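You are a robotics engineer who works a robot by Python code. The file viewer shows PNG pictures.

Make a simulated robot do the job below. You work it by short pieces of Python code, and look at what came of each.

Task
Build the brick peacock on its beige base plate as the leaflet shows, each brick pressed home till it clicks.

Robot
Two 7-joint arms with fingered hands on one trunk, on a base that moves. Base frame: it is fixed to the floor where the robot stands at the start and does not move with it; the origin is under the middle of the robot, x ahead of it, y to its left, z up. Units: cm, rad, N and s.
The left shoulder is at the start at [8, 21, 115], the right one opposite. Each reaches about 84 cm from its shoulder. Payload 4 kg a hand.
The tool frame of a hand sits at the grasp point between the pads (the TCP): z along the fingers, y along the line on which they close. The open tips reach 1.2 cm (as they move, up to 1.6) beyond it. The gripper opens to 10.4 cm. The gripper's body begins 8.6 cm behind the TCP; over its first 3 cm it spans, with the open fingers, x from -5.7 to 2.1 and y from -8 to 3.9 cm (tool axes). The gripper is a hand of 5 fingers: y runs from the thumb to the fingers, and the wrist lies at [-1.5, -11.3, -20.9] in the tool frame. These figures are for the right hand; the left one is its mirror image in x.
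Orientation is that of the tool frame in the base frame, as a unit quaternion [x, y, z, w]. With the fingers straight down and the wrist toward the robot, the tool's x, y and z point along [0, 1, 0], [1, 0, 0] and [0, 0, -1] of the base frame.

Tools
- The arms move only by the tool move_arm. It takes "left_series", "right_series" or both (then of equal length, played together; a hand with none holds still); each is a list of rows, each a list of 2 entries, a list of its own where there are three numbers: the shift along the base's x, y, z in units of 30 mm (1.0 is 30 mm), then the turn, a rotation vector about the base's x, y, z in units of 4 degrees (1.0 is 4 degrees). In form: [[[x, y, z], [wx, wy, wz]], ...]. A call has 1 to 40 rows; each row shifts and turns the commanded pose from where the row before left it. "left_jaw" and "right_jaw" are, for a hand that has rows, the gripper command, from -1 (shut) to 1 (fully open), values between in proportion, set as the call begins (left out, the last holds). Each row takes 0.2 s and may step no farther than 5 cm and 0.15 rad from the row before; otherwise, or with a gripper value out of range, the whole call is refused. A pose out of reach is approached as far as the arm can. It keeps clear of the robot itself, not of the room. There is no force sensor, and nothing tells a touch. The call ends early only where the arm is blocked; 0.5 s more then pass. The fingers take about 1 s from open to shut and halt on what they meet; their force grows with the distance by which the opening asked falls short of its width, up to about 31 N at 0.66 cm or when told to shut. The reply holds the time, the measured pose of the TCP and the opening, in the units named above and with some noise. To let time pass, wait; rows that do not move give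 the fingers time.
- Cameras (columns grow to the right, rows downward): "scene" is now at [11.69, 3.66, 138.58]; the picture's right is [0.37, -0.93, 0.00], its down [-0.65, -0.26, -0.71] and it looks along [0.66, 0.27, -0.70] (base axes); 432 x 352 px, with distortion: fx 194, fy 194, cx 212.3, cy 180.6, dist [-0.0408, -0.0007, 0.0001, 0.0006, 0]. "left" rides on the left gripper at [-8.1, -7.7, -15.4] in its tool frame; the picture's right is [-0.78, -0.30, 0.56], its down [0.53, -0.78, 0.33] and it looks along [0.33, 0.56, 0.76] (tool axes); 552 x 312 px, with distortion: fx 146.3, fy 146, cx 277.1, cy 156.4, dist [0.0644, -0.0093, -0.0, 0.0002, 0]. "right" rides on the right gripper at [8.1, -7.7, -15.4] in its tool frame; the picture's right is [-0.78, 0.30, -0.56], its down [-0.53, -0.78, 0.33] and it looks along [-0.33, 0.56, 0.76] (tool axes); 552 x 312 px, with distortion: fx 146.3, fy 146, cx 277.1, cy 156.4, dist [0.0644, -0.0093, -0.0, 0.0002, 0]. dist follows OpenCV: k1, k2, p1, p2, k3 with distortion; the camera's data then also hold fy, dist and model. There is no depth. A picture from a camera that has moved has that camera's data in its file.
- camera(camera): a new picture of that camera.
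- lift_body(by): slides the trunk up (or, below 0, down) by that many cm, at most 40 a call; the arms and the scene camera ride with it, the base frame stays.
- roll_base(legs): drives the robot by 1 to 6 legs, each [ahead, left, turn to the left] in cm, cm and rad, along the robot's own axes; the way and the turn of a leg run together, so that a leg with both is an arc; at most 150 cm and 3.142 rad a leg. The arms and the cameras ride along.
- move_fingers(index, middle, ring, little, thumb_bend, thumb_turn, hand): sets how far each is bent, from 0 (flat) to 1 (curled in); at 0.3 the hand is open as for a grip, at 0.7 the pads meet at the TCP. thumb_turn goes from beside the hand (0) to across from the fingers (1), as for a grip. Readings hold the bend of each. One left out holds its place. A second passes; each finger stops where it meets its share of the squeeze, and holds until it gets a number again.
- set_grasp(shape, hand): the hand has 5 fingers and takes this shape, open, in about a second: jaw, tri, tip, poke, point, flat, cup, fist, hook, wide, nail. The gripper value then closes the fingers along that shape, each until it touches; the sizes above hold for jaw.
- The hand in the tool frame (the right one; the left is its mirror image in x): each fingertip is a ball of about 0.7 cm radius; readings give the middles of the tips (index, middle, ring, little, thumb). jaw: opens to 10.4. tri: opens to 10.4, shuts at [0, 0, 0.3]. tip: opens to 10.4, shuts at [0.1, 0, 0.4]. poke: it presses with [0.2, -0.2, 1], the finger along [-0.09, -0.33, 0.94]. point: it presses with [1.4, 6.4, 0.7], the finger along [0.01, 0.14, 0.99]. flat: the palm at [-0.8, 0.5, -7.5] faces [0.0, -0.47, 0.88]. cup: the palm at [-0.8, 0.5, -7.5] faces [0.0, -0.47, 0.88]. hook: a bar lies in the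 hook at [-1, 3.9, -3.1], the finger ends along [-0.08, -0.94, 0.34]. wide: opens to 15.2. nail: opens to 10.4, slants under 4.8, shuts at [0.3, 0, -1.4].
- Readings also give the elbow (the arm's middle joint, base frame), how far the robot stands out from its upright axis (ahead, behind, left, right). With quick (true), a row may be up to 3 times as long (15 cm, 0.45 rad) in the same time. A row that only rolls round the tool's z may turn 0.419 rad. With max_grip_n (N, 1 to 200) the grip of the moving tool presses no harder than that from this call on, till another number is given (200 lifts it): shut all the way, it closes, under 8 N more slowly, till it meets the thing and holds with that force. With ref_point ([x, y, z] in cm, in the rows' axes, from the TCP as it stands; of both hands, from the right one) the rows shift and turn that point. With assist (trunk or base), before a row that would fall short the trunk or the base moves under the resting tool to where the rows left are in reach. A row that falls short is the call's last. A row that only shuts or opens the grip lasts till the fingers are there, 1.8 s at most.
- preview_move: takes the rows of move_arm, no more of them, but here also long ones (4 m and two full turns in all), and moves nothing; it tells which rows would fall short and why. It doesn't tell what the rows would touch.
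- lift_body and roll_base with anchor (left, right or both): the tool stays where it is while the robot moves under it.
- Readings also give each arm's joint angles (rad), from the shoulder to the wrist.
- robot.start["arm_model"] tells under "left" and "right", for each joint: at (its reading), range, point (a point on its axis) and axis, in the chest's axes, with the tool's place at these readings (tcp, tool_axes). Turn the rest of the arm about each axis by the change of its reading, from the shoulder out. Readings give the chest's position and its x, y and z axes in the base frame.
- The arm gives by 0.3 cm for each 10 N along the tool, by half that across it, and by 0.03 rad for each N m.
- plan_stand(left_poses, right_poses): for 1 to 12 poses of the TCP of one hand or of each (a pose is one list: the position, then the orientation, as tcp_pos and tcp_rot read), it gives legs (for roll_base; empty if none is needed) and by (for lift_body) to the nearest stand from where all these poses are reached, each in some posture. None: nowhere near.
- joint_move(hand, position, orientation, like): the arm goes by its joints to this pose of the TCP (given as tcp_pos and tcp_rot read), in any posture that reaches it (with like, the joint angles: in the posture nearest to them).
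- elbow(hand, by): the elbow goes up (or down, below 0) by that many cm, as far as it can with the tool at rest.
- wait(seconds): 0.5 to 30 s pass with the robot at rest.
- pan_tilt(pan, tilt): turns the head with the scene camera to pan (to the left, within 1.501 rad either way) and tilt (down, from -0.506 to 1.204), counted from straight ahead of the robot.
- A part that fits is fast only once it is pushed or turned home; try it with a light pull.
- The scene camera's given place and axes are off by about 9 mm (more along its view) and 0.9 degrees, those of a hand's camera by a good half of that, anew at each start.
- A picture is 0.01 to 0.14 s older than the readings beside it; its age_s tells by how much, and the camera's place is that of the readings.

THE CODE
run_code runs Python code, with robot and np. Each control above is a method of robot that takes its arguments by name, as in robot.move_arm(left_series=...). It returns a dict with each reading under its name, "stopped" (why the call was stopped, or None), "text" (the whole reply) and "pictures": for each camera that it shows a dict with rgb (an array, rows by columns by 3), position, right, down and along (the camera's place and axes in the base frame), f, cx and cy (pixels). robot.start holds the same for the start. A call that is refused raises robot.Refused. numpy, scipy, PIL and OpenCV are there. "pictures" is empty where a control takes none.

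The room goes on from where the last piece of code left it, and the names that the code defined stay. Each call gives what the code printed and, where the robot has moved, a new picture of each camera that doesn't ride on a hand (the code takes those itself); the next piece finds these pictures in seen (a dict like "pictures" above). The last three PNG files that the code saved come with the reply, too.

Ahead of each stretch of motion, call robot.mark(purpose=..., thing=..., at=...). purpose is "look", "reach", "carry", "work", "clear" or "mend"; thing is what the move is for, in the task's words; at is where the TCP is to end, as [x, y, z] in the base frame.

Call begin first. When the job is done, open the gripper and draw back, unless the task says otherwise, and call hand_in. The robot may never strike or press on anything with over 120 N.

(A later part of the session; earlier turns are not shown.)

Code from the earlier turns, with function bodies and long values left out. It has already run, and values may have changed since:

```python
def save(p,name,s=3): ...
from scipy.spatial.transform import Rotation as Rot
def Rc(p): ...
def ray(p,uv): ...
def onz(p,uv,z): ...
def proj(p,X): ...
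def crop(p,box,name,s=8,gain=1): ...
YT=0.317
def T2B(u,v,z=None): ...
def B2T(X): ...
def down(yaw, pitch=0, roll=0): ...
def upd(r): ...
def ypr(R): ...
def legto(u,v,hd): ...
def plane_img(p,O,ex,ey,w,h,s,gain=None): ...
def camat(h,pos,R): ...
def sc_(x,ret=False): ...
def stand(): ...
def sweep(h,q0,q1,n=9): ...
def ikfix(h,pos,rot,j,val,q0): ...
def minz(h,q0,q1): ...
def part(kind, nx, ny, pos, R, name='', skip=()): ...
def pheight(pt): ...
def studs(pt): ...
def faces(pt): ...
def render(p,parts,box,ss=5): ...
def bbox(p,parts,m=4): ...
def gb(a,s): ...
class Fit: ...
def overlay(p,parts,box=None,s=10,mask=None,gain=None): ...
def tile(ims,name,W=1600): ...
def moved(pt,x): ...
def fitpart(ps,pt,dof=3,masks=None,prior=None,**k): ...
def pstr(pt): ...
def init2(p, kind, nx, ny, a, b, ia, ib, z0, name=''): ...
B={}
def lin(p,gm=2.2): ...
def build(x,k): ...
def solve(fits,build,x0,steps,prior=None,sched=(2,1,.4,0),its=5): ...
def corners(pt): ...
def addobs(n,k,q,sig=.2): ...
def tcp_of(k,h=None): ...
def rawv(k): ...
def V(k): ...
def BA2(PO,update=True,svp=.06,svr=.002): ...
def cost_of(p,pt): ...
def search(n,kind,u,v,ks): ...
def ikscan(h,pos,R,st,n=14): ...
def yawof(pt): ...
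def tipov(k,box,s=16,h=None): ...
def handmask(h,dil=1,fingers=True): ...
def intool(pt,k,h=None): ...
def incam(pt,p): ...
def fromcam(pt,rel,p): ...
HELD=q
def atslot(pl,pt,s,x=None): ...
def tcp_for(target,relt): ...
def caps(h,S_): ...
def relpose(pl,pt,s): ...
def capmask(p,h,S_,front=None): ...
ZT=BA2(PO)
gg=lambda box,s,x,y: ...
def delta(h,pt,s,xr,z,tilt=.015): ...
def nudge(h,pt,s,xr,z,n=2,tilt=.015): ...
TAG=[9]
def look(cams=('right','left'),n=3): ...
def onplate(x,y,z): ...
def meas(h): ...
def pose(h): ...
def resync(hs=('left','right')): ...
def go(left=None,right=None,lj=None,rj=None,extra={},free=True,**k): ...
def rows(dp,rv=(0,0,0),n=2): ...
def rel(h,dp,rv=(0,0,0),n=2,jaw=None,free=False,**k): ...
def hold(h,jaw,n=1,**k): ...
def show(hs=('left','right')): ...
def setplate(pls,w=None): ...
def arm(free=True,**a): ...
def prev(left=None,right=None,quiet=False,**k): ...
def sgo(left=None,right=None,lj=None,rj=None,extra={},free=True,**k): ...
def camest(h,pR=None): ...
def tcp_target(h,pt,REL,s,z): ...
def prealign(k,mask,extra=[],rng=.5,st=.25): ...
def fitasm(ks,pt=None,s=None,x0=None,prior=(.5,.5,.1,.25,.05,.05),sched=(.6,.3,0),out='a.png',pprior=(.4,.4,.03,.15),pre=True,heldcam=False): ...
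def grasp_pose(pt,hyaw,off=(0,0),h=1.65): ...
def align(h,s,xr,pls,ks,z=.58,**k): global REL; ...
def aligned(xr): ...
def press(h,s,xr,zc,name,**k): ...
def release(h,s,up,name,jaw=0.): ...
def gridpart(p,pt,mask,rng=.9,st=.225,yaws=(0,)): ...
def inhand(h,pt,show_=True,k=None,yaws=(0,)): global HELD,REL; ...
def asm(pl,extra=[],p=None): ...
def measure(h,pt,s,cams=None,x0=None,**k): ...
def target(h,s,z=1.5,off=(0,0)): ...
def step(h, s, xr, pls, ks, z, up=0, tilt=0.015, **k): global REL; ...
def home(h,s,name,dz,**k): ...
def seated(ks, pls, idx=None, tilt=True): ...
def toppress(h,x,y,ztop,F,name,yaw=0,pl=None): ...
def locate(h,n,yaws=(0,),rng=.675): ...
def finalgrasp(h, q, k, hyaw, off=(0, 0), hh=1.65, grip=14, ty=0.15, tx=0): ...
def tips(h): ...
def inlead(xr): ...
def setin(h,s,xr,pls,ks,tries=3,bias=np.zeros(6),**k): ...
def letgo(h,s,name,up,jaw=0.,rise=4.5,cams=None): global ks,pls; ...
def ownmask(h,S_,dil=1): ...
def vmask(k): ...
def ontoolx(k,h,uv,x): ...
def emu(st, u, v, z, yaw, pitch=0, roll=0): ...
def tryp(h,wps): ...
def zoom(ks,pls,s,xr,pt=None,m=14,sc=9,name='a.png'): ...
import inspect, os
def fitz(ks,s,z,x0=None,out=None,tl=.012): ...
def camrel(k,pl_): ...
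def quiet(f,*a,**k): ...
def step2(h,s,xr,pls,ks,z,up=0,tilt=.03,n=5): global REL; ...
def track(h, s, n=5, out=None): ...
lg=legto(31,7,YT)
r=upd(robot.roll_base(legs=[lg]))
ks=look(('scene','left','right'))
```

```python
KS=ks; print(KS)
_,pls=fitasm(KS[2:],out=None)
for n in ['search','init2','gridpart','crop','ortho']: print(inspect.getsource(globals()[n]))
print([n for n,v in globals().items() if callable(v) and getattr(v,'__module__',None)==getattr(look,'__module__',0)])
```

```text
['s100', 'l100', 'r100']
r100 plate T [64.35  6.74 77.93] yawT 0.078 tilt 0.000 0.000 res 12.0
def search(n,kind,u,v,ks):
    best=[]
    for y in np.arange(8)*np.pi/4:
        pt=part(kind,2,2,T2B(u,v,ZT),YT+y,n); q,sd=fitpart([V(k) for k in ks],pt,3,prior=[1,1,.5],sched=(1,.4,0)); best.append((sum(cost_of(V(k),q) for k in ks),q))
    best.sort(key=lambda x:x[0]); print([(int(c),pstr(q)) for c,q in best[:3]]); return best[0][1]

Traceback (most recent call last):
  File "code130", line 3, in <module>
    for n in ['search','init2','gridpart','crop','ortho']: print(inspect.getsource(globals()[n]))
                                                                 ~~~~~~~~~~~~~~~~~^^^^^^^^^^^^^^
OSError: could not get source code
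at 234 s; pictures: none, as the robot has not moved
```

```python
import types
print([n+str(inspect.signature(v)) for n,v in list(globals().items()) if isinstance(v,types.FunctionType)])
q=search('yel2','slope',105,28.7,['l100'])
q2=search('yel2','slope',105,28.7,['s100'])
ims=[]
for k,qq in(('l100',q),('s100',q2)): p=V(k); ims+=list(overlay(p,[qq],bbox(p,[qq],10),s=14))
tile(ims,'a.png')
```

```text
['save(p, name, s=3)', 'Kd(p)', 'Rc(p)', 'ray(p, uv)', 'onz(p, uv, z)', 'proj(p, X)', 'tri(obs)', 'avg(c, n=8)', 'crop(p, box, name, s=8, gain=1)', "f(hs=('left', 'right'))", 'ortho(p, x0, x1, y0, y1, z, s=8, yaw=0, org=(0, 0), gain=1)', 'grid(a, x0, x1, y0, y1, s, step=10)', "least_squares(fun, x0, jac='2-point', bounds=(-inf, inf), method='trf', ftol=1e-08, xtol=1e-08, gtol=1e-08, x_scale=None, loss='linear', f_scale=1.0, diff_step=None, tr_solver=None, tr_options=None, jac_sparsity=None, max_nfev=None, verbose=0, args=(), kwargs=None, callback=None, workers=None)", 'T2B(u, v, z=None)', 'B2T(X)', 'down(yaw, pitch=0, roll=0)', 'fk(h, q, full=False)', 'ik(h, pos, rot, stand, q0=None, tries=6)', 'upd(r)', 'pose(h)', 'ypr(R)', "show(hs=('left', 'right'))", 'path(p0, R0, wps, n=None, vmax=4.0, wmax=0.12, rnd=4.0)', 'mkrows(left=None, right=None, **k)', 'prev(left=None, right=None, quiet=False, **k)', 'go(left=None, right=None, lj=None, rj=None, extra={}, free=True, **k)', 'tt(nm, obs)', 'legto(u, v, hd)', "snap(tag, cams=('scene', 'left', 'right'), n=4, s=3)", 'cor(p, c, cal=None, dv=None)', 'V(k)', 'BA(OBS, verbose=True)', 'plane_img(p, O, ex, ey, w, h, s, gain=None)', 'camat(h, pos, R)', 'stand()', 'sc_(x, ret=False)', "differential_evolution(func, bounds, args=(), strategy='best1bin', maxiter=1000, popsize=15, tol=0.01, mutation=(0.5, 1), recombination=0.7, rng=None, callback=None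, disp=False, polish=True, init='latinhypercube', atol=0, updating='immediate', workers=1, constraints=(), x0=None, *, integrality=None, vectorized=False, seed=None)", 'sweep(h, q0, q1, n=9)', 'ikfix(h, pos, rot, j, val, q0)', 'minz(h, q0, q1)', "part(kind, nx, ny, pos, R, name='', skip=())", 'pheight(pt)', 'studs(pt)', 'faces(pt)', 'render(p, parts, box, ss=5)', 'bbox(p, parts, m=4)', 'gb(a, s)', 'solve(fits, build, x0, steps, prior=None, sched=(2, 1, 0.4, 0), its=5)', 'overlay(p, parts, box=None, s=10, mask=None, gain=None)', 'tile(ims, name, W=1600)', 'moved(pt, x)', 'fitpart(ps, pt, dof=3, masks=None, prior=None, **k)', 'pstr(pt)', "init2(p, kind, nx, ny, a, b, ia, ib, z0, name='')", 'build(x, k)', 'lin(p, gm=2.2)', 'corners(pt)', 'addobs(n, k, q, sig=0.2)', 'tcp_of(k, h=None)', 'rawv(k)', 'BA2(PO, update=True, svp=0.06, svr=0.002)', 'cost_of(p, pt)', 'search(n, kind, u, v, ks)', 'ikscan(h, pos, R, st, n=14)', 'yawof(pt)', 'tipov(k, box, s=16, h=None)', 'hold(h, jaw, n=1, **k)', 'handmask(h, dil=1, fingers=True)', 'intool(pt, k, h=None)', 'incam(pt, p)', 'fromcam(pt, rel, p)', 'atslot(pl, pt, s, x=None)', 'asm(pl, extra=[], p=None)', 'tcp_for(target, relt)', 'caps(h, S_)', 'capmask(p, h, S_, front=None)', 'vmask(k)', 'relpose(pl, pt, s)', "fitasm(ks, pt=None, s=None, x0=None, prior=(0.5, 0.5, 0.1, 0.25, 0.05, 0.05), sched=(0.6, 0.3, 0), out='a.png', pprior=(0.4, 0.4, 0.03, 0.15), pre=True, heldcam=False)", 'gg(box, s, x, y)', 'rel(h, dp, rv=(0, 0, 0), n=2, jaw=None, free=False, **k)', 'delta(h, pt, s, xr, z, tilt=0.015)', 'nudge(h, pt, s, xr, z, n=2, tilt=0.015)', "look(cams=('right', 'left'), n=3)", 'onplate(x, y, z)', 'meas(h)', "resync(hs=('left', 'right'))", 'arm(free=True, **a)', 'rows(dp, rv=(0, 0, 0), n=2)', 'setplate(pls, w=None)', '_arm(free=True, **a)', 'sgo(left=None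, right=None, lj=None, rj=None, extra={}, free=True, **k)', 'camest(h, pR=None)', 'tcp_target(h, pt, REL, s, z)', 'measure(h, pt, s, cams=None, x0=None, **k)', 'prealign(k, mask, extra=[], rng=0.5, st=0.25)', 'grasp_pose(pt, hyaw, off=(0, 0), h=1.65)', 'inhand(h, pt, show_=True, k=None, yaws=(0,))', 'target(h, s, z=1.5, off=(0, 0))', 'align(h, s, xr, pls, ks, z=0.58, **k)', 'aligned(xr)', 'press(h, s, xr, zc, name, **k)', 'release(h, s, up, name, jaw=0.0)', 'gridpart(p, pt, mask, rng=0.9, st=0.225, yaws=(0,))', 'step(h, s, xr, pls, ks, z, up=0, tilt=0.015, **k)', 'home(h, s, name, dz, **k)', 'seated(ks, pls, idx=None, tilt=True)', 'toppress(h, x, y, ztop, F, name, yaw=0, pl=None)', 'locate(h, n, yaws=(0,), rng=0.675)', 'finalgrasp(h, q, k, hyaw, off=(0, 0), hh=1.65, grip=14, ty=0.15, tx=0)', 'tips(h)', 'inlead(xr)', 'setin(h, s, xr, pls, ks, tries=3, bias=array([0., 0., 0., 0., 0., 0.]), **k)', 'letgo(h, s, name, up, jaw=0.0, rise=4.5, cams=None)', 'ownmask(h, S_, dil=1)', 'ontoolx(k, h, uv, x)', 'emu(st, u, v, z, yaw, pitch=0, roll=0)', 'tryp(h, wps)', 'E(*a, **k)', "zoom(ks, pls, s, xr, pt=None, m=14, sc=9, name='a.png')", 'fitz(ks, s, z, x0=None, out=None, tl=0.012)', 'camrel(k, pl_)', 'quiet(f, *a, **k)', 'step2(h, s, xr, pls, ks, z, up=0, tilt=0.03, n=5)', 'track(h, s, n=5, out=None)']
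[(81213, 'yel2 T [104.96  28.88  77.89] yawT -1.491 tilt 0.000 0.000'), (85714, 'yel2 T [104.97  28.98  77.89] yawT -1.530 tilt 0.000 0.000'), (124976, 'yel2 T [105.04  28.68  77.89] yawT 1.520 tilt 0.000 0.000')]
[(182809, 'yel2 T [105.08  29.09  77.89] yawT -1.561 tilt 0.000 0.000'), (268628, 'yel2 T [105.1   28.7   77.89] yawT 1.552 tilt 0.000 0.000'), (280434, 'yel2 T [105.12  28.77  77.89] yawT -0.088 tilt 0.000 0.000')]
at 234 s; pictures: a.png
```

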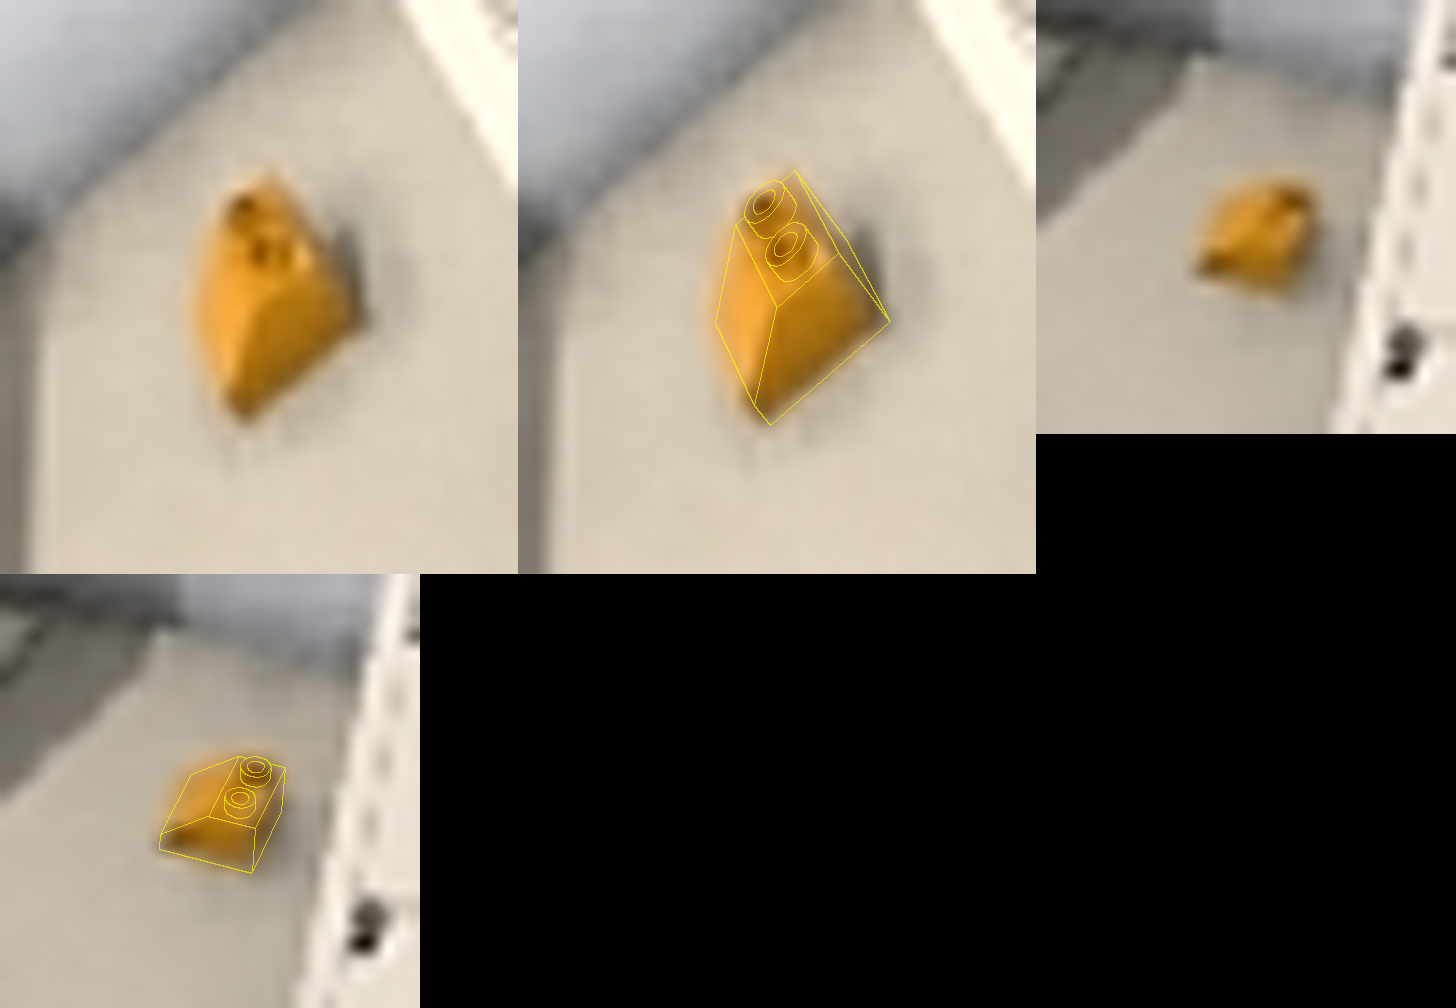

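```python
B['yel2']=q; B['yel2']['pos']=T2B(105,28.9,ZT); B['yel2']['R']=Rot.from_euler('z',YT-1.52)
def tr(nm,obs):
    A=np.zeros((3,3)); b=np.zeros(3)
    for k,uv in obs:
        p=V(k); d=ray(p,np.array(uv)/2-.25); d=d/np.linalg.norm(d); M=np.eye(3)-np.outer(d,d); A+=M; b+=M@p['position']
    X=np.linalg.solve(A,b); print(nm,B2T(X),[np.round(np.ravel(proj(V(k),X))*2+.5-uv,1).tolist() for k,uv in obs]); return X
PBL=tr('peacock BL',[('l100',(628,216)),('s100',(451,409)),('r100',(553,164)),('l99',(556,251)),('s99',(410,387))])
PTL=tr('peacock TL',[('s100',(481,254)),('s99',(433,240)),('s98',(375,225)),('l98',(276,83))])
QBR=tr('piano BR',[('s100',(388,373)),('s99',(351,357)),('s98',(304,335)),('r100',(531,79))])
QTR=tr('piano TR',[('s100',(411,230)),('s99',(370,220)),('s98',(320,207)),('l100',(310,19)),('l99',(273,92))])
for k,uv in (('l100',(521,162)),('l100',(560,130)),('s100',(434,323)),('s100',(459,330)),('l100',(517,260))): print(B2T(onz(V(k),np.array(uv)/2,ZT)))
p=V('s100'); crop(p,(170,170,225,230),'a.png',14); p=V('r100'); crop(p,(0,0,552,312),'b.png',2)
```

```text
peacock BL [90.37 22.53 78.44] [[-0.5, -0.6], [1.3, -1.6], [-1.1, -0.0], [-1.1, 1.5], [0.4, 1.3]]
peacock TL [105.45  23.5  104.  ] [[0.7, -0.3], [0.9, 0.5], [-0.1, -1.0], [0.7, 3.8]]
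piano BR [94.1  38.54 78.49] [[-1.3, 0.2], [-0.3, 0.3], [1.4, 0.9], [1.6, -1.6]]
piano TR [108.81  38.56 104.17] [[0.3, 0.8], [0.4, 0.0], [0.4, -0.8], [0.2, 1.2], [-1.3, 1.2]]
[[114.24  33.88  77.89]]
[[113.67  25.86  77.89]]
[[114.71  35.17  77.89]]
[[114.41  28.56  77.89]]
[[95.21 38.6  77.89]]
at 234 s; pictures: a.png, b.png
```

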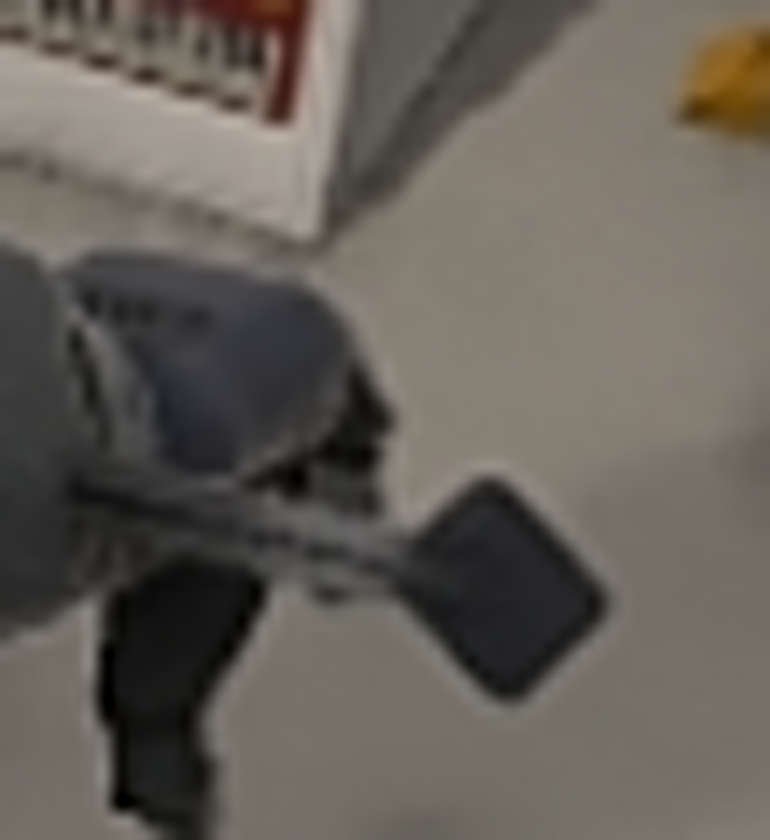

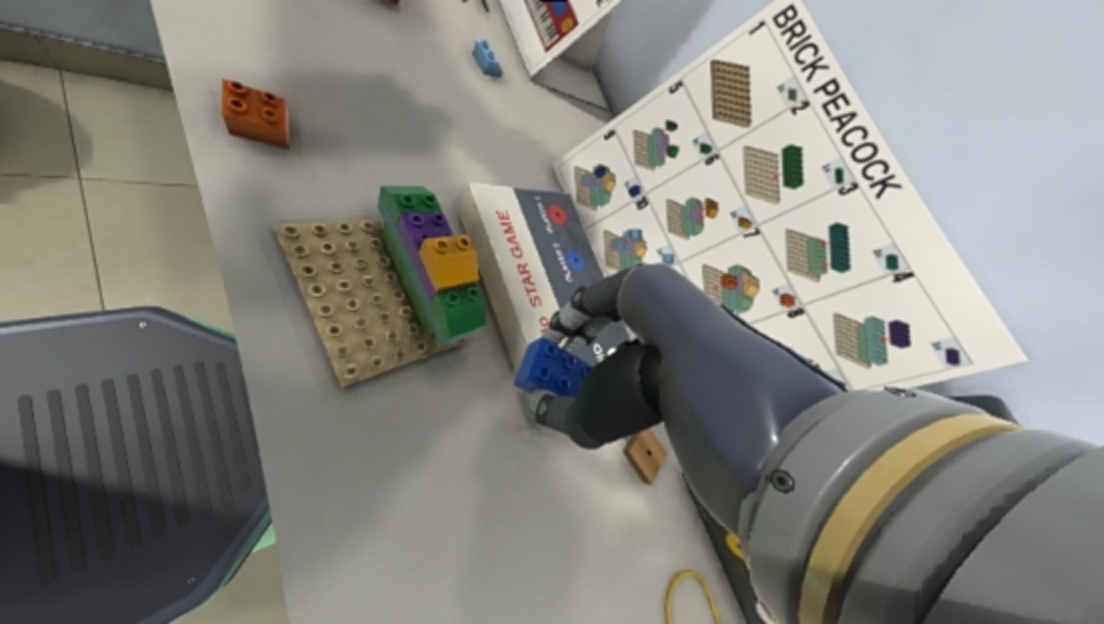

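```python
from PIL import Image,ImageDraw
ims=[]
for sk,ck in (('s100','l100'),('s100','r100'),('s98','l98'),('s98','r98')):
    p=V(sk); c=V(ck); o=np.ravel(proj(p,c['position'])); x0,y0=int(o[0])-22,int(o[1])-22; s=12
    a=np.clip(p['rgb'][y0:y0+44,x0:x0+44]*1.8,0,255).astype(np.uint8); im=Image.fromarray(a).resize((44*s,44*s),Image.BICUBIC); d=ImageDraw.Draw(im)
    P=lambda X:tuple((np.ravel(proj(p,X))-[x0,y0]+.5)*s)
    C=[c['position']+np.array(c['right'])*i*1.5+np.array(c['down'])*j*1.5+np.array(c['along'])*k for i in(-1,1) for j in(-1,1) for k in(0,-2.5)]
    for i in range(8):
        for b in(1,2,4):
            if not i&b: d.line([P(C[i]),P(C[i|b])],fill=(255,255,0) if not((i|b)&1) else (0,255,255))
    ims.append(im)
tile(ims,'a.png',1100)
```

```text
Traceback (most recent call last):
  File "code133", line 12, in <module>
    tile(ims,'a.png',1100)
    ~~~~^^^^^^^^^^^^^^^^^^
AttributeError: 'Image' object has no attribute 'shape'. Did you mean: 'save'?
at 234 s; pictures: none, as the robot has not moved
```

```python
tile([np.array(i) for i in ims],'a.png',1100)
```

```text
at 234 s; pictures: a.png
```

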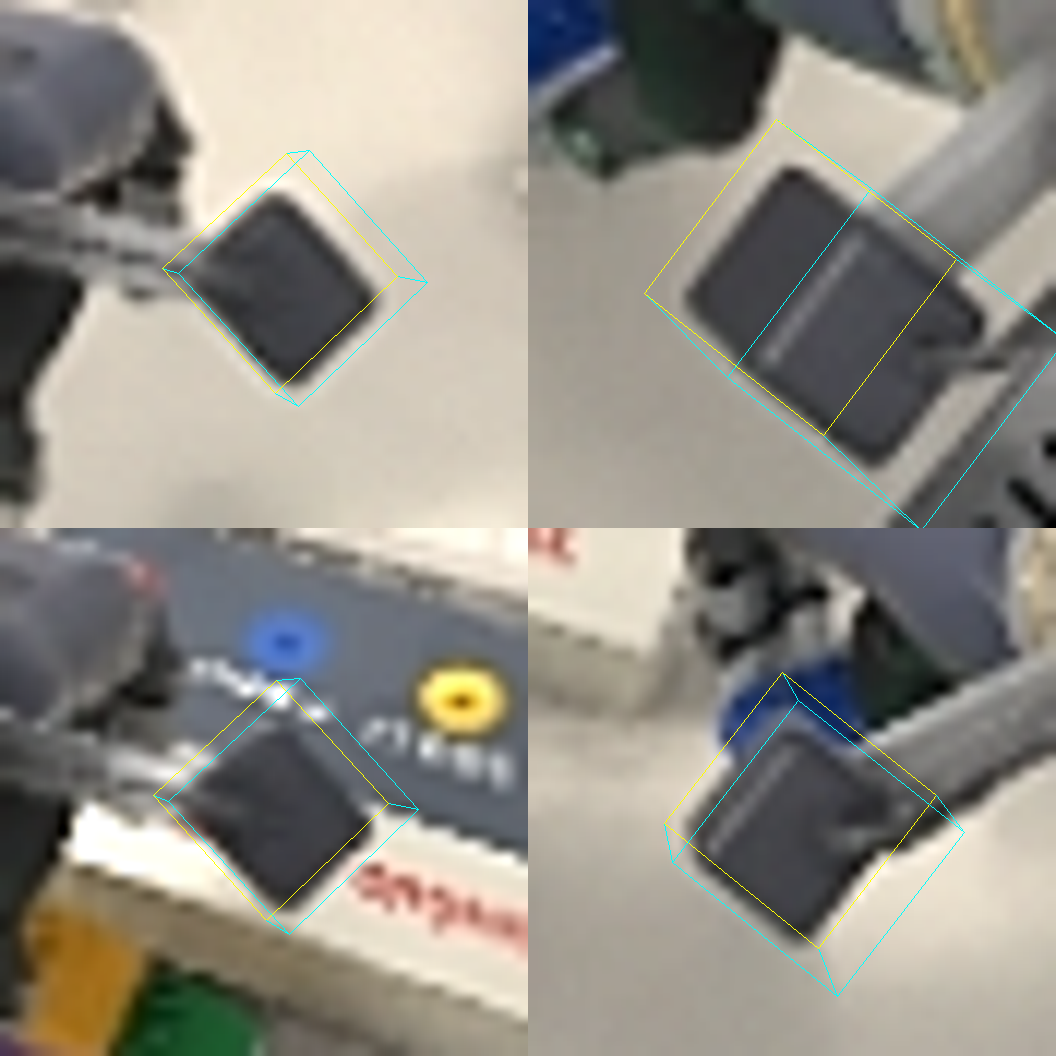

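```python
def gpose(q,hyaw,off,hh,roll=0,ty=.15,tx=0):
    R=down(yawof(q)+hyaw,0,roll); R0=down(yawof(q)+hyaw)
    return q['pos']+q['R'].apply([off[0],off[1],0])+R0.apply([tx,ty,0])+[0,0,hh],R
def finalgrasp(h,q,k,hyaw,off=(0,0),hh=1.65,grip=14,ty=.15,tx=0,roll=0):
    pg,R=gpose(q,hyaw,off,hh,roll,ty,tx)
    c=V(k); ce=camest(h); pg=pg+(ce['position']-c['position']); p0,R0=pose(h)
    sgo(**{h:[(np.r_[pg[:2],p0[2]-.4*(p0[2]-pg[2])],R),(pg,R)]},vmax=1.3,rnd=.4,free=False)
    hold(h,-1,max_grip_n=grip); hold(h,-1,n=2)
def leafgap(X):
    # distance of a point from the peacock leaflet (plane patch)
    e=PTL-PBL; L=np.linalg.norm(e); e=e/L; w=T2B(.06,-1,0); w=w-e*(w@e); w/=np.linalg.norm(w); d=X-PBL
    return np.linalg.norm(d-e*np.clip(d@e,0,L)-w*np.clip(d@w,0,42))
pg,Rg=gpose(B['yel2'],np.pi/2,(.2,0),1.42,-.13)
print(B2T(pg),[round(leafgap(pg+[0,0,z]+Rg.apply([-8.1,-7.7,-15.4])),2) for z in(0,3)])
Lw=[(pg+T2B(-8,0,5.),Rg),(pg+[0,0,3.],Rg)]; Rw=[(T2B(70,-13,88.4),down(YT+.75))]
print(prev(left=Lw+[(pg,Rg)],right=Rw))
robot.mark(purpose='reach',thing='second yellow slope brick',at=list(pg))
sgo(left=Lw,right=Rw,lj=0.)
q,k=locate('left','yel2',(0,.15,-.15)); show(); save(V(k),'b.png',2)
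```

```text
[105.16  28.71  79.31] [np.float64(2.4), np.float64(3.92)]
True
   left read-cmd T [0.01 0.07 0.14] [-0.003, -0.001, 0.001] w 5.18
   right read-cmd T [ 0.01 -0.19  0.12] [0.007, 0.003, -0.002] w 2.56
l101 yel2 T [105.    28.9   77.89] yawT -1.520 tilt 0.000 0.000 -> yel2 T [105.26  29.04  77.84] yawT -1.542 tilt 0.000 0.000
left T [105.17  28.78  82.45] yprT [0.052, 0.001, -0.133] w 5.18 q [ 0.41  1.32 -1.49  0.65  1.24 -0.76  0.39] elbT [ 64.89  41.57 107.12]
right T [ 70.01 -13.19  88.52] yprT [0.748, 0.002, 0.007] w 2.56 q [ 0.21  0.28  0.14  2.15  0.59 -2.01 -0.72] elbT [ 45.7  -15.11  85.43]
t 237.2 baseT [31.19  7.07] 0.323 chest z 115.01
at 237 s; pictures: scene, c.png, b.png
```

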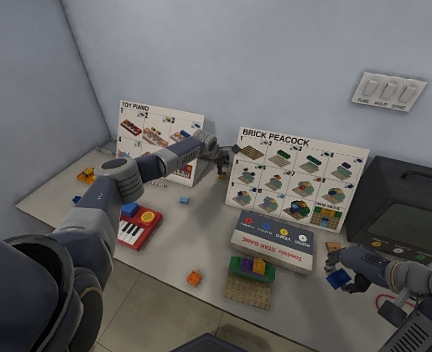

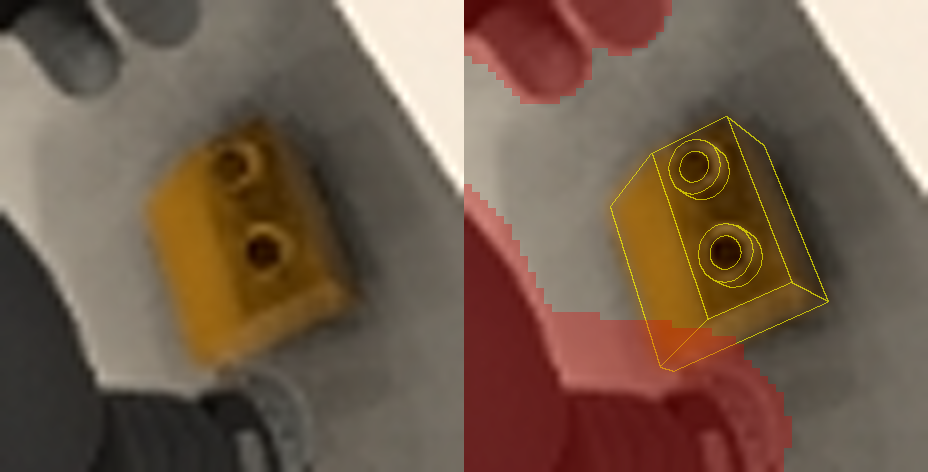

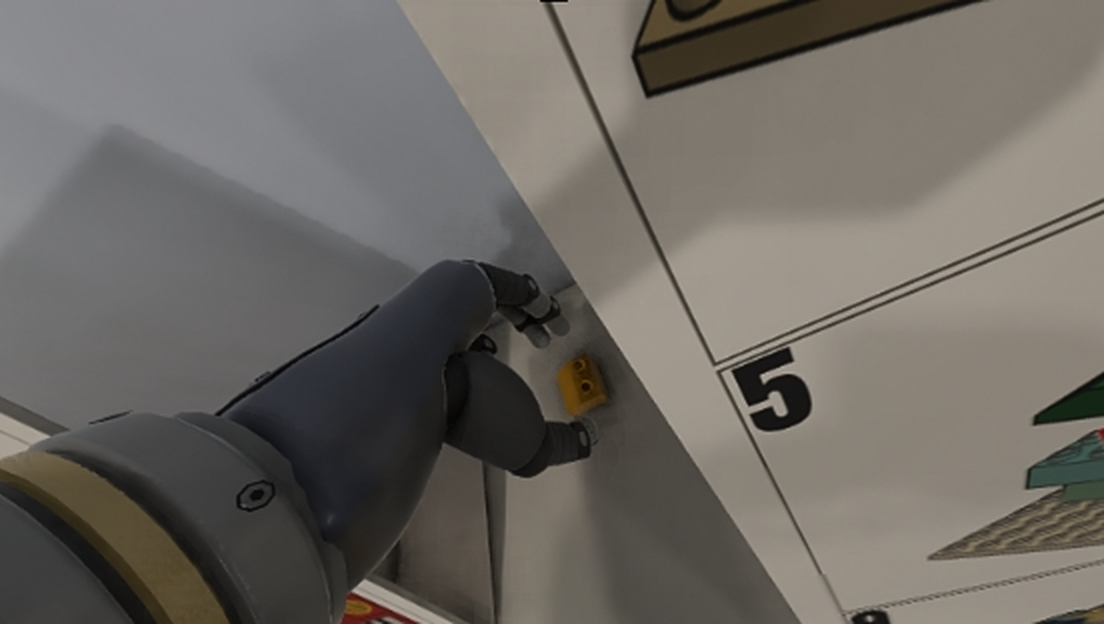

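```python
B['yel2']=q
pg,Rg=gpose(q,np.pi/2,(.2,0),1.45,-.14); print(leafgap(pg+Rg.apply([-8.1,-7.7,-15.4])))
finalgrasp('left',q,k,np.pi/2,(.2,0),1.47,roll=-.14,ty=.2)
inhand('left',q); show(('left',))
save(V('l%d'%(TAG[0]-1)),'c.png',2)
```

```text
2.2977135185273174
   left read-cmd T [ 0.13 -0.23  0.15] [0.001, -0.005, -0.001] w 5.18
   left read-cmd T [ 0.16 -0.23  0.16] [0.004, -0.005, -0.001] w 2.99
   left read-cmd T [ 0.13 -0.22  0.11] [0.004, -0.005, -0.001] w 2.49
l102 yel2 T [105.4   29.16  77.73] yawT -1.571 tilt 0.025 0.004 in tool [ 0.84 -0.18  1.5 ] tips [-0.97  1.78  0.37  0.81  1.87  0.41  0.09 -2.31  0.33]
left T [105.6   28.54  79.33] yprT [0.028, 0.005, -0.136] w 2.49 q [ 0.36  1.26 -1.45  0.54  1.28 -0.7   0.27] elbT [ 64.89  39.69 105.67]
t 240.8 baseT [31.19  7.07] 0.323 chest z 115.01
at 241 s; pictures: scene, b.png, c.png
```

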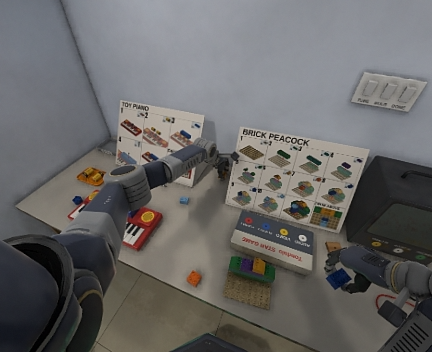

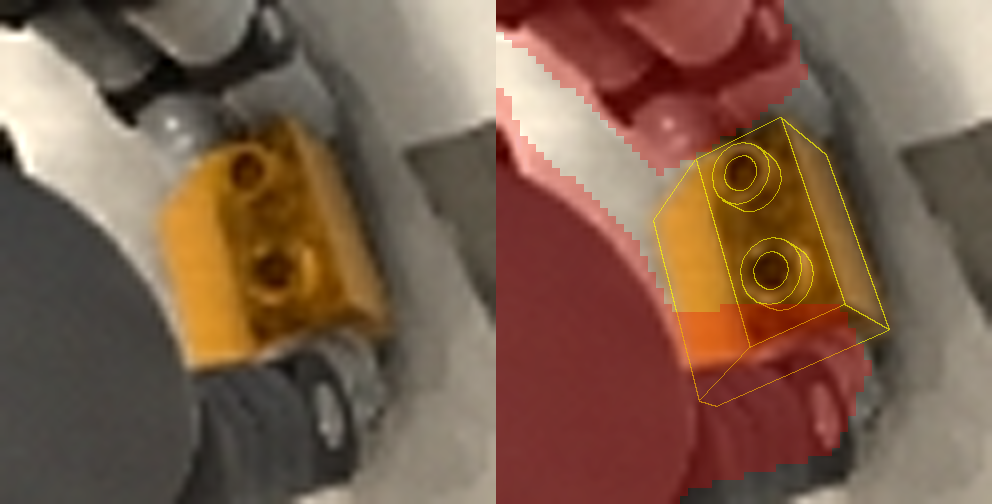

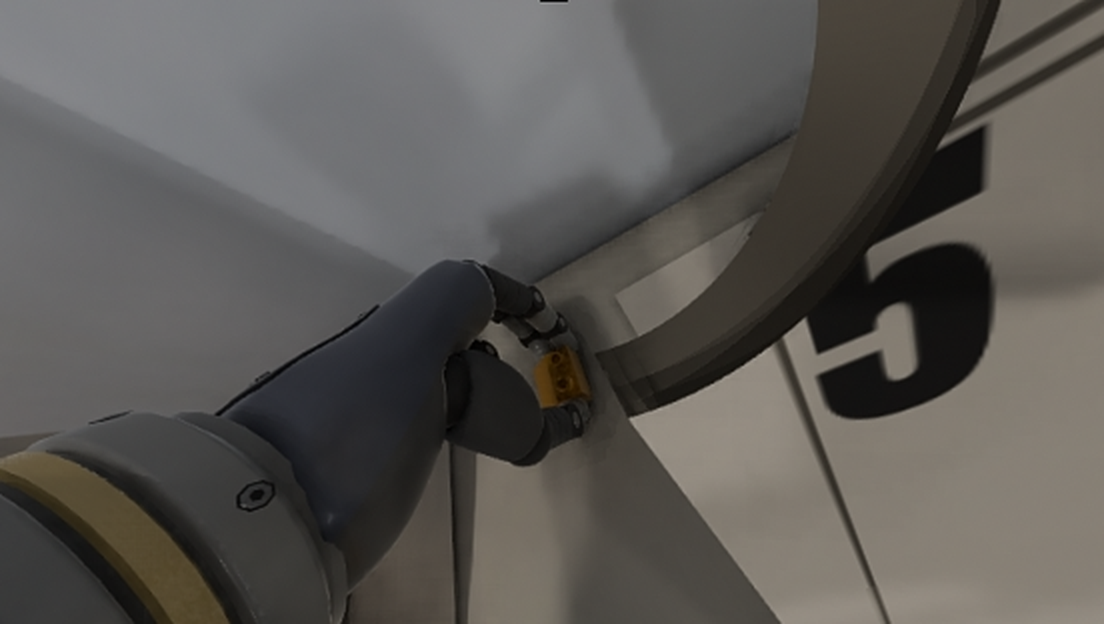

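```python
robot.mark(purpose='mend',thing='second yellow slope brick',at=list(pose('left')[0]+T2B(0,.45,0)))
hold('left',-.25,n=2)
rel('left',T2B(-.05,.42,0),n=2)
q,k=locate('left','yel2',(0,)); print(intool(q,k)[0],tips('left')); show(('left',))
```

```text
left read-cmd T [ 0.09 -0.26  0.12] [0.004, -0.005, -0.001] w 4.05
   left read-cmd T [0.14 0.01 0.13] [0.003, -0.007, -0.008] w 3.94
l103 yel2 T [105.26  29.04  77.84] yawT -1.542 tilt 0.000 0.000 -> yel2 T [105.12  29.16  77.82] yawT -1.570 tilt 0.000 0.000
[ 0.2  -0.45  1.52] [-0.84  2.65  0.41  0.82  2.76  0.35 -0.01 -2.74  0.32]
left T [105.56  29.18  79.35] yprT [0.021, 0.007, -0.138] w 3.94 q [ 0.37  1.26 -1.44  0.53  1.29 -0.7   0.25] elbT [ 65.02  40.06 105.45]
t 243.4 baseT [31.19  7.07] 0.323 chest z 115.11
at 243 s; pictures: scene, c.png
```

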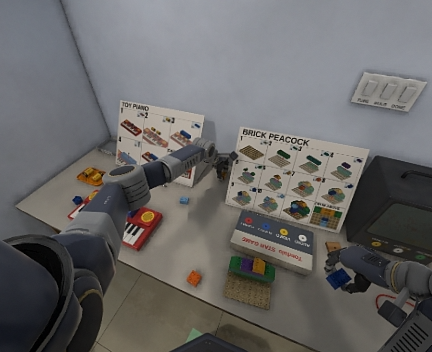

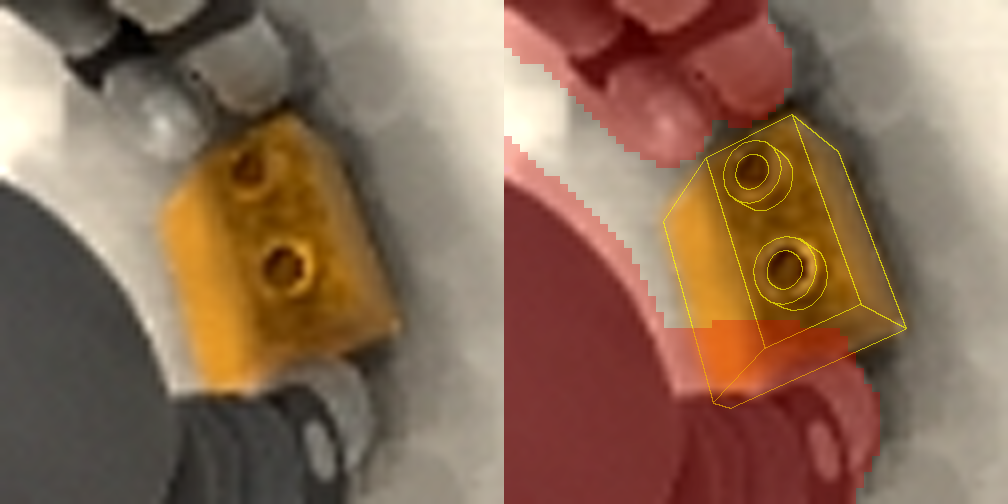

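```python
robot.mark(purpose='reach',thing='second yellow slope brick',at=list(pose('left')[0]))
hold('left',-1,max_grip_n=14); hold('left',-1,n=2)
B['yel2']=q; inhand('left',q); show(('left',))
```

```text
left read-cmd T [ 0.23 -0.04  0.06] [0.003, -0.003, -0.001] w 2.77
   left read-cmd T [ 0.2  -0.07  0.06] [0.002, -0.002, -0.001] w 2.59
l104 yel2 T [105.4   29.15  77.77] yawT -1.612 tilt 0.007 -0.001 in tool [ 0.26 -0.22  1.49] tips [-0.86  1.93  0.4   0.92  1.99  0.29  0.04 -2.14  0.33]
left T [105.62  29.11  79.28] yprT [0.028, 0.002, -0.138] w 2.59 q [ 0.37  1.26 -1.44  0.53  1.29 -0.7   0.25] elbT [ 65.02  40.06 105.45]
t 245.2 baseT [31.19  7.07] 0.323 chest z 115.11
at 245 s; pictures: scene, b.png
```

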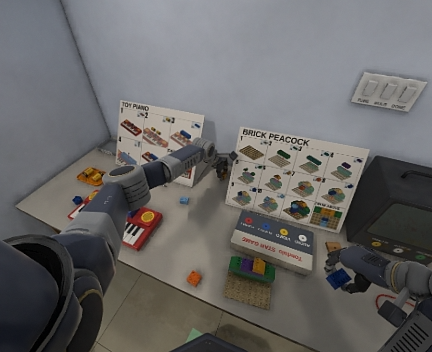

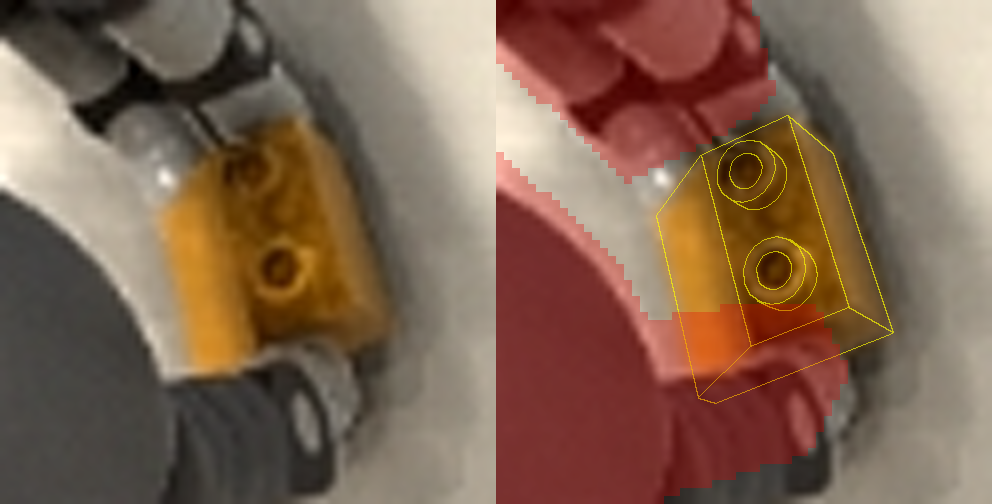

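```python
ph,Rh=target('left','yelLeft',1.6,(0,.55)); p0,R0=pose('left'); print(B2T(ph),ypr(Rh)-[YT,0,0])
robot.mark(purpose='carry',thing='second yellow slope brick',at=list(ph-[0,0,1.6]))
sgo(left=[(p0+T2B(-.8,0,3.5),R0),(T2B(86,28,89),R0),(ph+T2B(0,1,3),Rh),(ph,Rh)],rnd=2.)
xr,pls,ks=track('left','yelLeft',out='a.png'); show()
```

```text
[67.44  9.32 87.38] [ 0.15  0.   -0.14]
   left read-cmd T [-0.18 -0.02  0.19] [-0.001, 0.002, -0.002] w 2.61
['l105', 'r105'] plate T [64.28  6.91 77.93] yawT 0.081 tilt 0.000 0.000 cam [-3.5  -3.96 25.76] 
 free  [-0.199, 0.52, 1.664, -0.004, 0.001, 0.017] 
 rigid [-0.206, 0.55, 1.738, -0.002, 0.005, 0.006] 
 fixz  [-0.205, 0.482, 1.738, -0.003, 0.004, 0.004] 
 tips [-0.86  1.93  0.4   0.92  1.99  0.29  0.04 -2.14  0.33]
left T [67.26  9.31 87.57] yprT [0.145, -0.002, -0.14] w 2.61 q [ 0.38  1.22 -1.73  2.2   0.55 -1.77  1.93] elbT [ 64.83  40.46 104.91]
right T [ 70.01 -13.27  88.29] yprT [0.748, 0.002, 0.007] w 2.68 q [ 0.21  0.28  0.14  2.15  0.6  -2.02 -0.72] elbT [ 45.92 -15.44  85.52]
t 248.7 baseT [31.19  7.07] 0.323 chest z 114.78
at 249 s; pictures: scene, a.png
```

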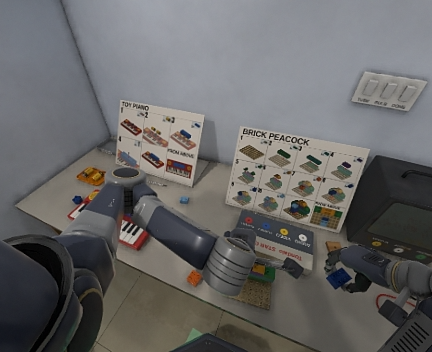

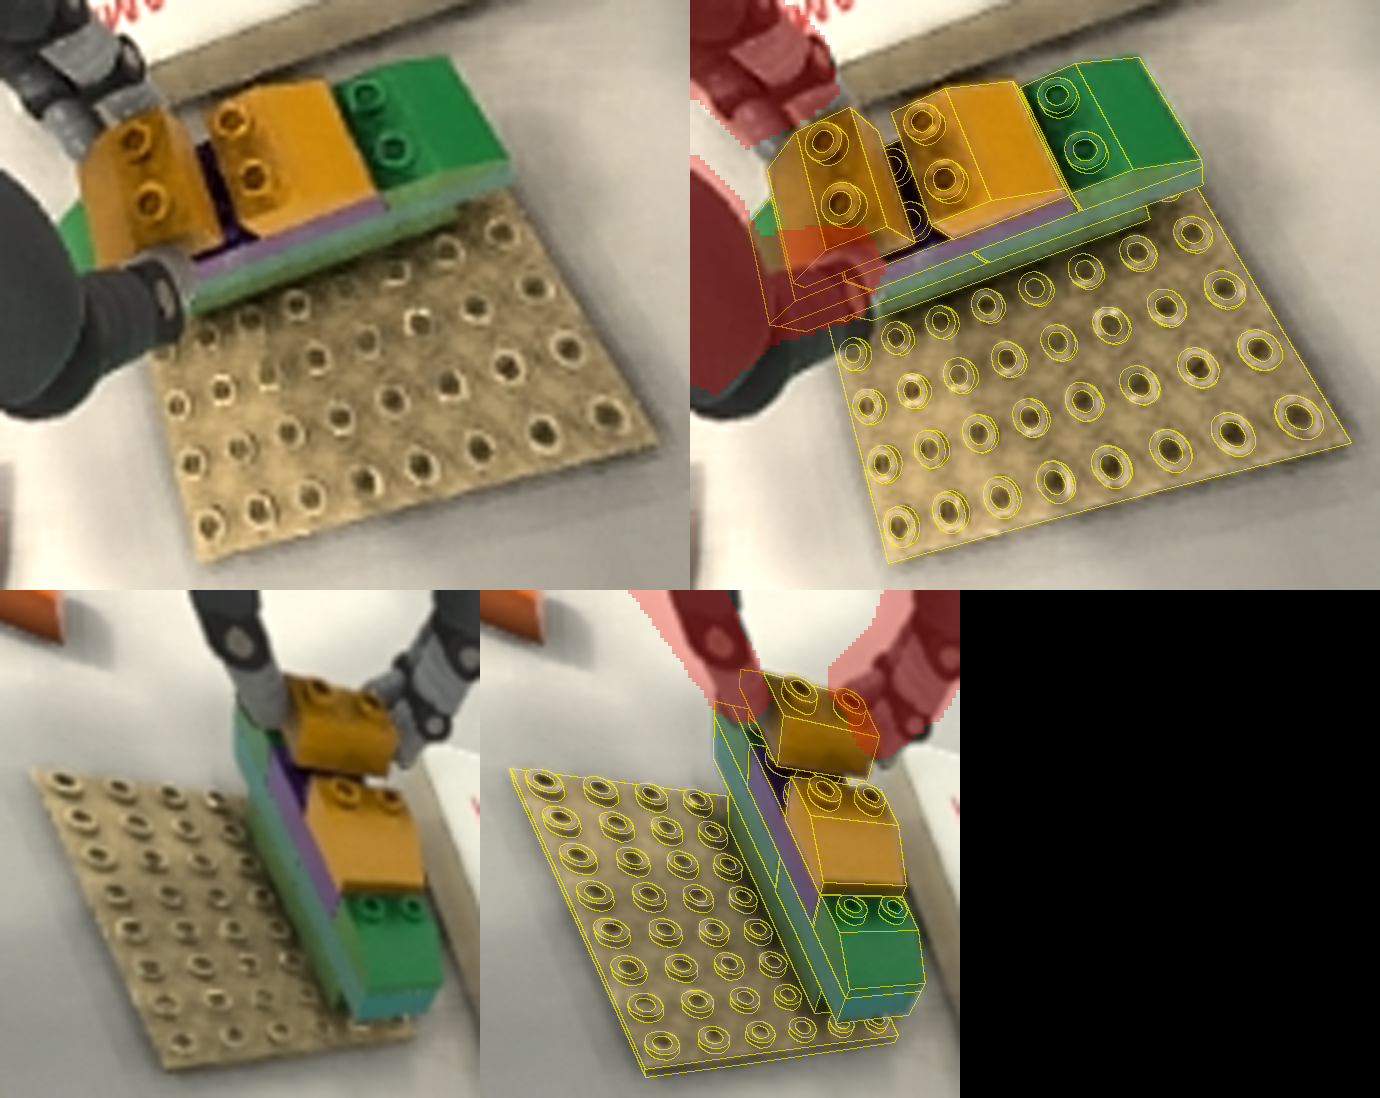

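```python
REL=incam(atslot(pls[0],HELD,'yelLeft',xr),V(ks[0]))
d,rv=delta('left',HELD,'yelLeft',xr-[.03,.10,0,0,0,0],.68,.03); print(d,rv)
arm(False,left_series=rows(d*[1,1,.45],rv,2)+rows(d*[0,0,.55],n=2))
xr,pls,ks=track('left','yelLeft')
```

```text
[ 0.36 -0.26 -1.06] [0. 0. 0.]
   left read-cmd T [ 0.06 -0.14 -0.1 ] [0.002, 0.001, -0.004] w 2.61
['l106', 'r106'] plate T [64.22  6.89 77.81] yawT 0.077 tilt 0.000 0.000 cam [-3.05 -4.51 24.64] 
 free  [0.173, 0.007, 0.65, 0.005, 0.012, 0.017] 
 rigid [0.221, -0.021, 0.624, -0.0, 0.005, 0.004] 
 fixz  [0.232, 0.016, 0.624, -0.021, 0.01, 0.005] 
 tips [-0.86  1.93  0.4   0.92  1.99  0.29  0.04 -2.14  0.33]
at 250 s; pictures: scene
```

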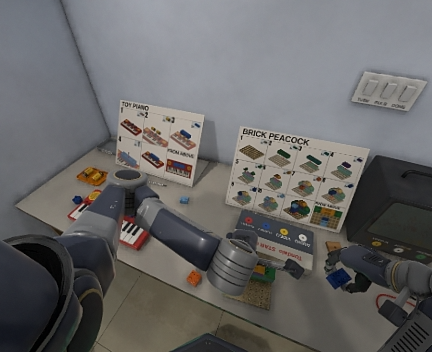

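```python
arm(False,left_series=rows(B['plate']['R'].apply([-.18,0,-.04]),n=2))
xr,pls,ks=track('left','yelLeft')
```

```text
left read-cmd T [ 0.2  -0.18 -0.08] [0.001, 0.003, -0.006] w 2.61
['l107', 'r107'] plate T [64.34  6.83 77.84] yawT 0.077 tilt 0.000 0.000 cam [-3.17 -4.49 24.55] 
 free  [0.053, 0.016, 0.628, -0.002, 0.018, 0.014] 
 rigid [0.095, 0.007, 0.541, -0.001, 0.006, 0.005] 
 fixz  [0.103, 0.039, 0.541, -0.014, 0.011, 0.006] 
 tips [-0.86  1.93  0.4   0.92  1.99  0.29  0.04 -2.14  0.33]
at 250 s; pictures: scene
```

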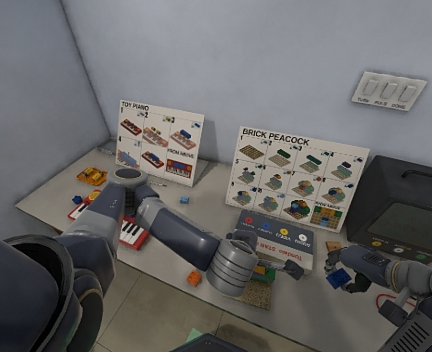

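```python
arm(False,left_series=rows(B['plate']['R'].apply([-.02,0,-.36]),n=3))
xr,pls,ks=track('left','yelLeft')
for z in (.43,.33): fitz(ks,'yelLeft',z)
```

```text
left read-cmd T [-0.07 -0.11  0.06] [-0.001, 0.002, -0.004] w 2.63
['l108', 'r108'] plate T [64.22  6.85 77.86] yawT 0.078 tilt 0.000 0.000 cam [-3.27 -4.44 24.31] 
 free  [0.021, 0.07, 0.329, -0.002, 0.028, 0.014] 
 rigid [0.019, 0.032, 0.295, -0.001, 0.005, 0.004] 
 fixz  [0.042, 0.077, 0.295, 0.006, 0.019, 0.007] 
 tips [-0.82  1.94  0.45  0.92  1.99  0.29  0.04 -2.14  0.33]
l108 plate T [64.22  6.85 77.86] yawT 0.078 tilt 0.000 0.000 res 9.6
r108 plate T [64.37  6.71 77.83] yawT 0.078 tilt 0.000 0.000 res 10.7
rel: x,y,z [-0.02 -0.01  0.43] yaw,rx,ry [0.018, 0.015, 0.004] sd [0.021, 0.014, 0.002, 0.011, 0.004, 0.007]
l108 plate T [64.22  6.85 77.85] yawT 0.078 tilt 0.000 0.000 res 9.6
r108 plate T [64.36  6.7  77.85] yawT 0.079 tilt 0.000 0.000 res 10.7
rel: x,y,z [0.07 0.05 0.33] yaw,rx,ry [-0.008, 0.017, -0.004] sd [0.024, 0.015, 0.002, 0.012, 0.006, 0.008]
at 251 s; pictures: scene
```

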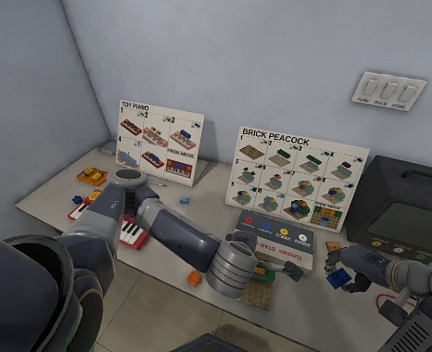

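```python
robot.mark(purpose='work',thing='second yellow slope brick, pressed home',at=list(pose('left')[0]-[0,0,.3]))
arm(False,left_series=rows([0,0,-.22],n=2))
xr,pls,ks=track('left','yelLeft')
for z in (.43,.33): fitz(ks,'yelLeft',z)
```

```text
left read-cmd T [ 0.08 -0.2   0.19] [-0.0, 0.001, -0.006] w 2.64
['l109', 'r109'] plate T [64.22  6.8  77.84] yawT 0.084 tilt 0.000 0.000 cam [-3.34 -4.44 24.26] 
 free  [0.015, 0.052, 0.298, 0.014, 0.037, 0.015] 
 rigid [0.02, -0.027, 0.25, -0.008, 0.005, 0.002] 
 fixz  [0.063, 0.08, 0.25, 0.006, 0.027, 0.005] 
 tips [-0.82  1.94  0.45  0.92  1.99  0.29  0.04 -2.14  0.33]
l109 plate T [64.22  6.8  77.85] yawT 0.084 tilt 0.000 0.000 res 9.5
r109 plate T [64.34  6.71 77.85] yawT 0.084 tilt 0.000 0.000 res 10.8
rel: x,y,z [-0.03 -0.07  0.43] yaw,rx,ry [0.022, 0.016, 0.003] sd [0.021, 0.015, 0.002, 0.011, 0.005, 0.008]
l109 plate T [64.22  6.8  77.85] yawT 0.084 tilt 0.000 0.000 res 9.5
r109 plate T [64.33  6.7  77.87] yawT 0.084 tilt 0.000 0.000 res 10.7
rel: x,y,z [0.04 0.01 0.33] yaw,rx,ry [0.003, 0.02, -0.001] sd [0.022, 0.014, 0.002, 0.011, 0.006, 0.008]
at 252 s; pictures: scene
```

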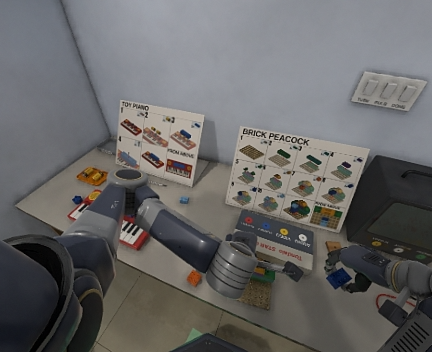

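```python
xr,pls,ks=home('left','yelLeft','second yellow slope brick',1.1); print(tips('left')); print(camrel(ks[0],pls[0]))
```

```text
left read-cmd T [-0.07 -0.08  0.84] [-0.006, -0.008, -0.003] w 2.11
l110 plate T [64.18  6.87 77.89] yawT 0.084 tilt 0.000 0.000 res 9.2
r110 plate T [64.34  6.66 77.9 ] yawT 0.085 tilt 0.000 0.000 res 10.3
rel: x,y,z [ 0.04  0.05 -0.02] yaw,rx,ry [-0.004, 0.023, 0.001] sd [0.032, 0.021, 0.023, 0.012, 0.007, 0.012]
in-hand shift [-0.08 -0.06 -0.15] [-0.012, -0.019, 0.013]
[-1.02  1.82  0.38  0.81  1.9   0.27  0.   -2.11  0.34]
[-3.42 -4.27 23.8 ]
at 253 s; pictures: scene, a.png
```

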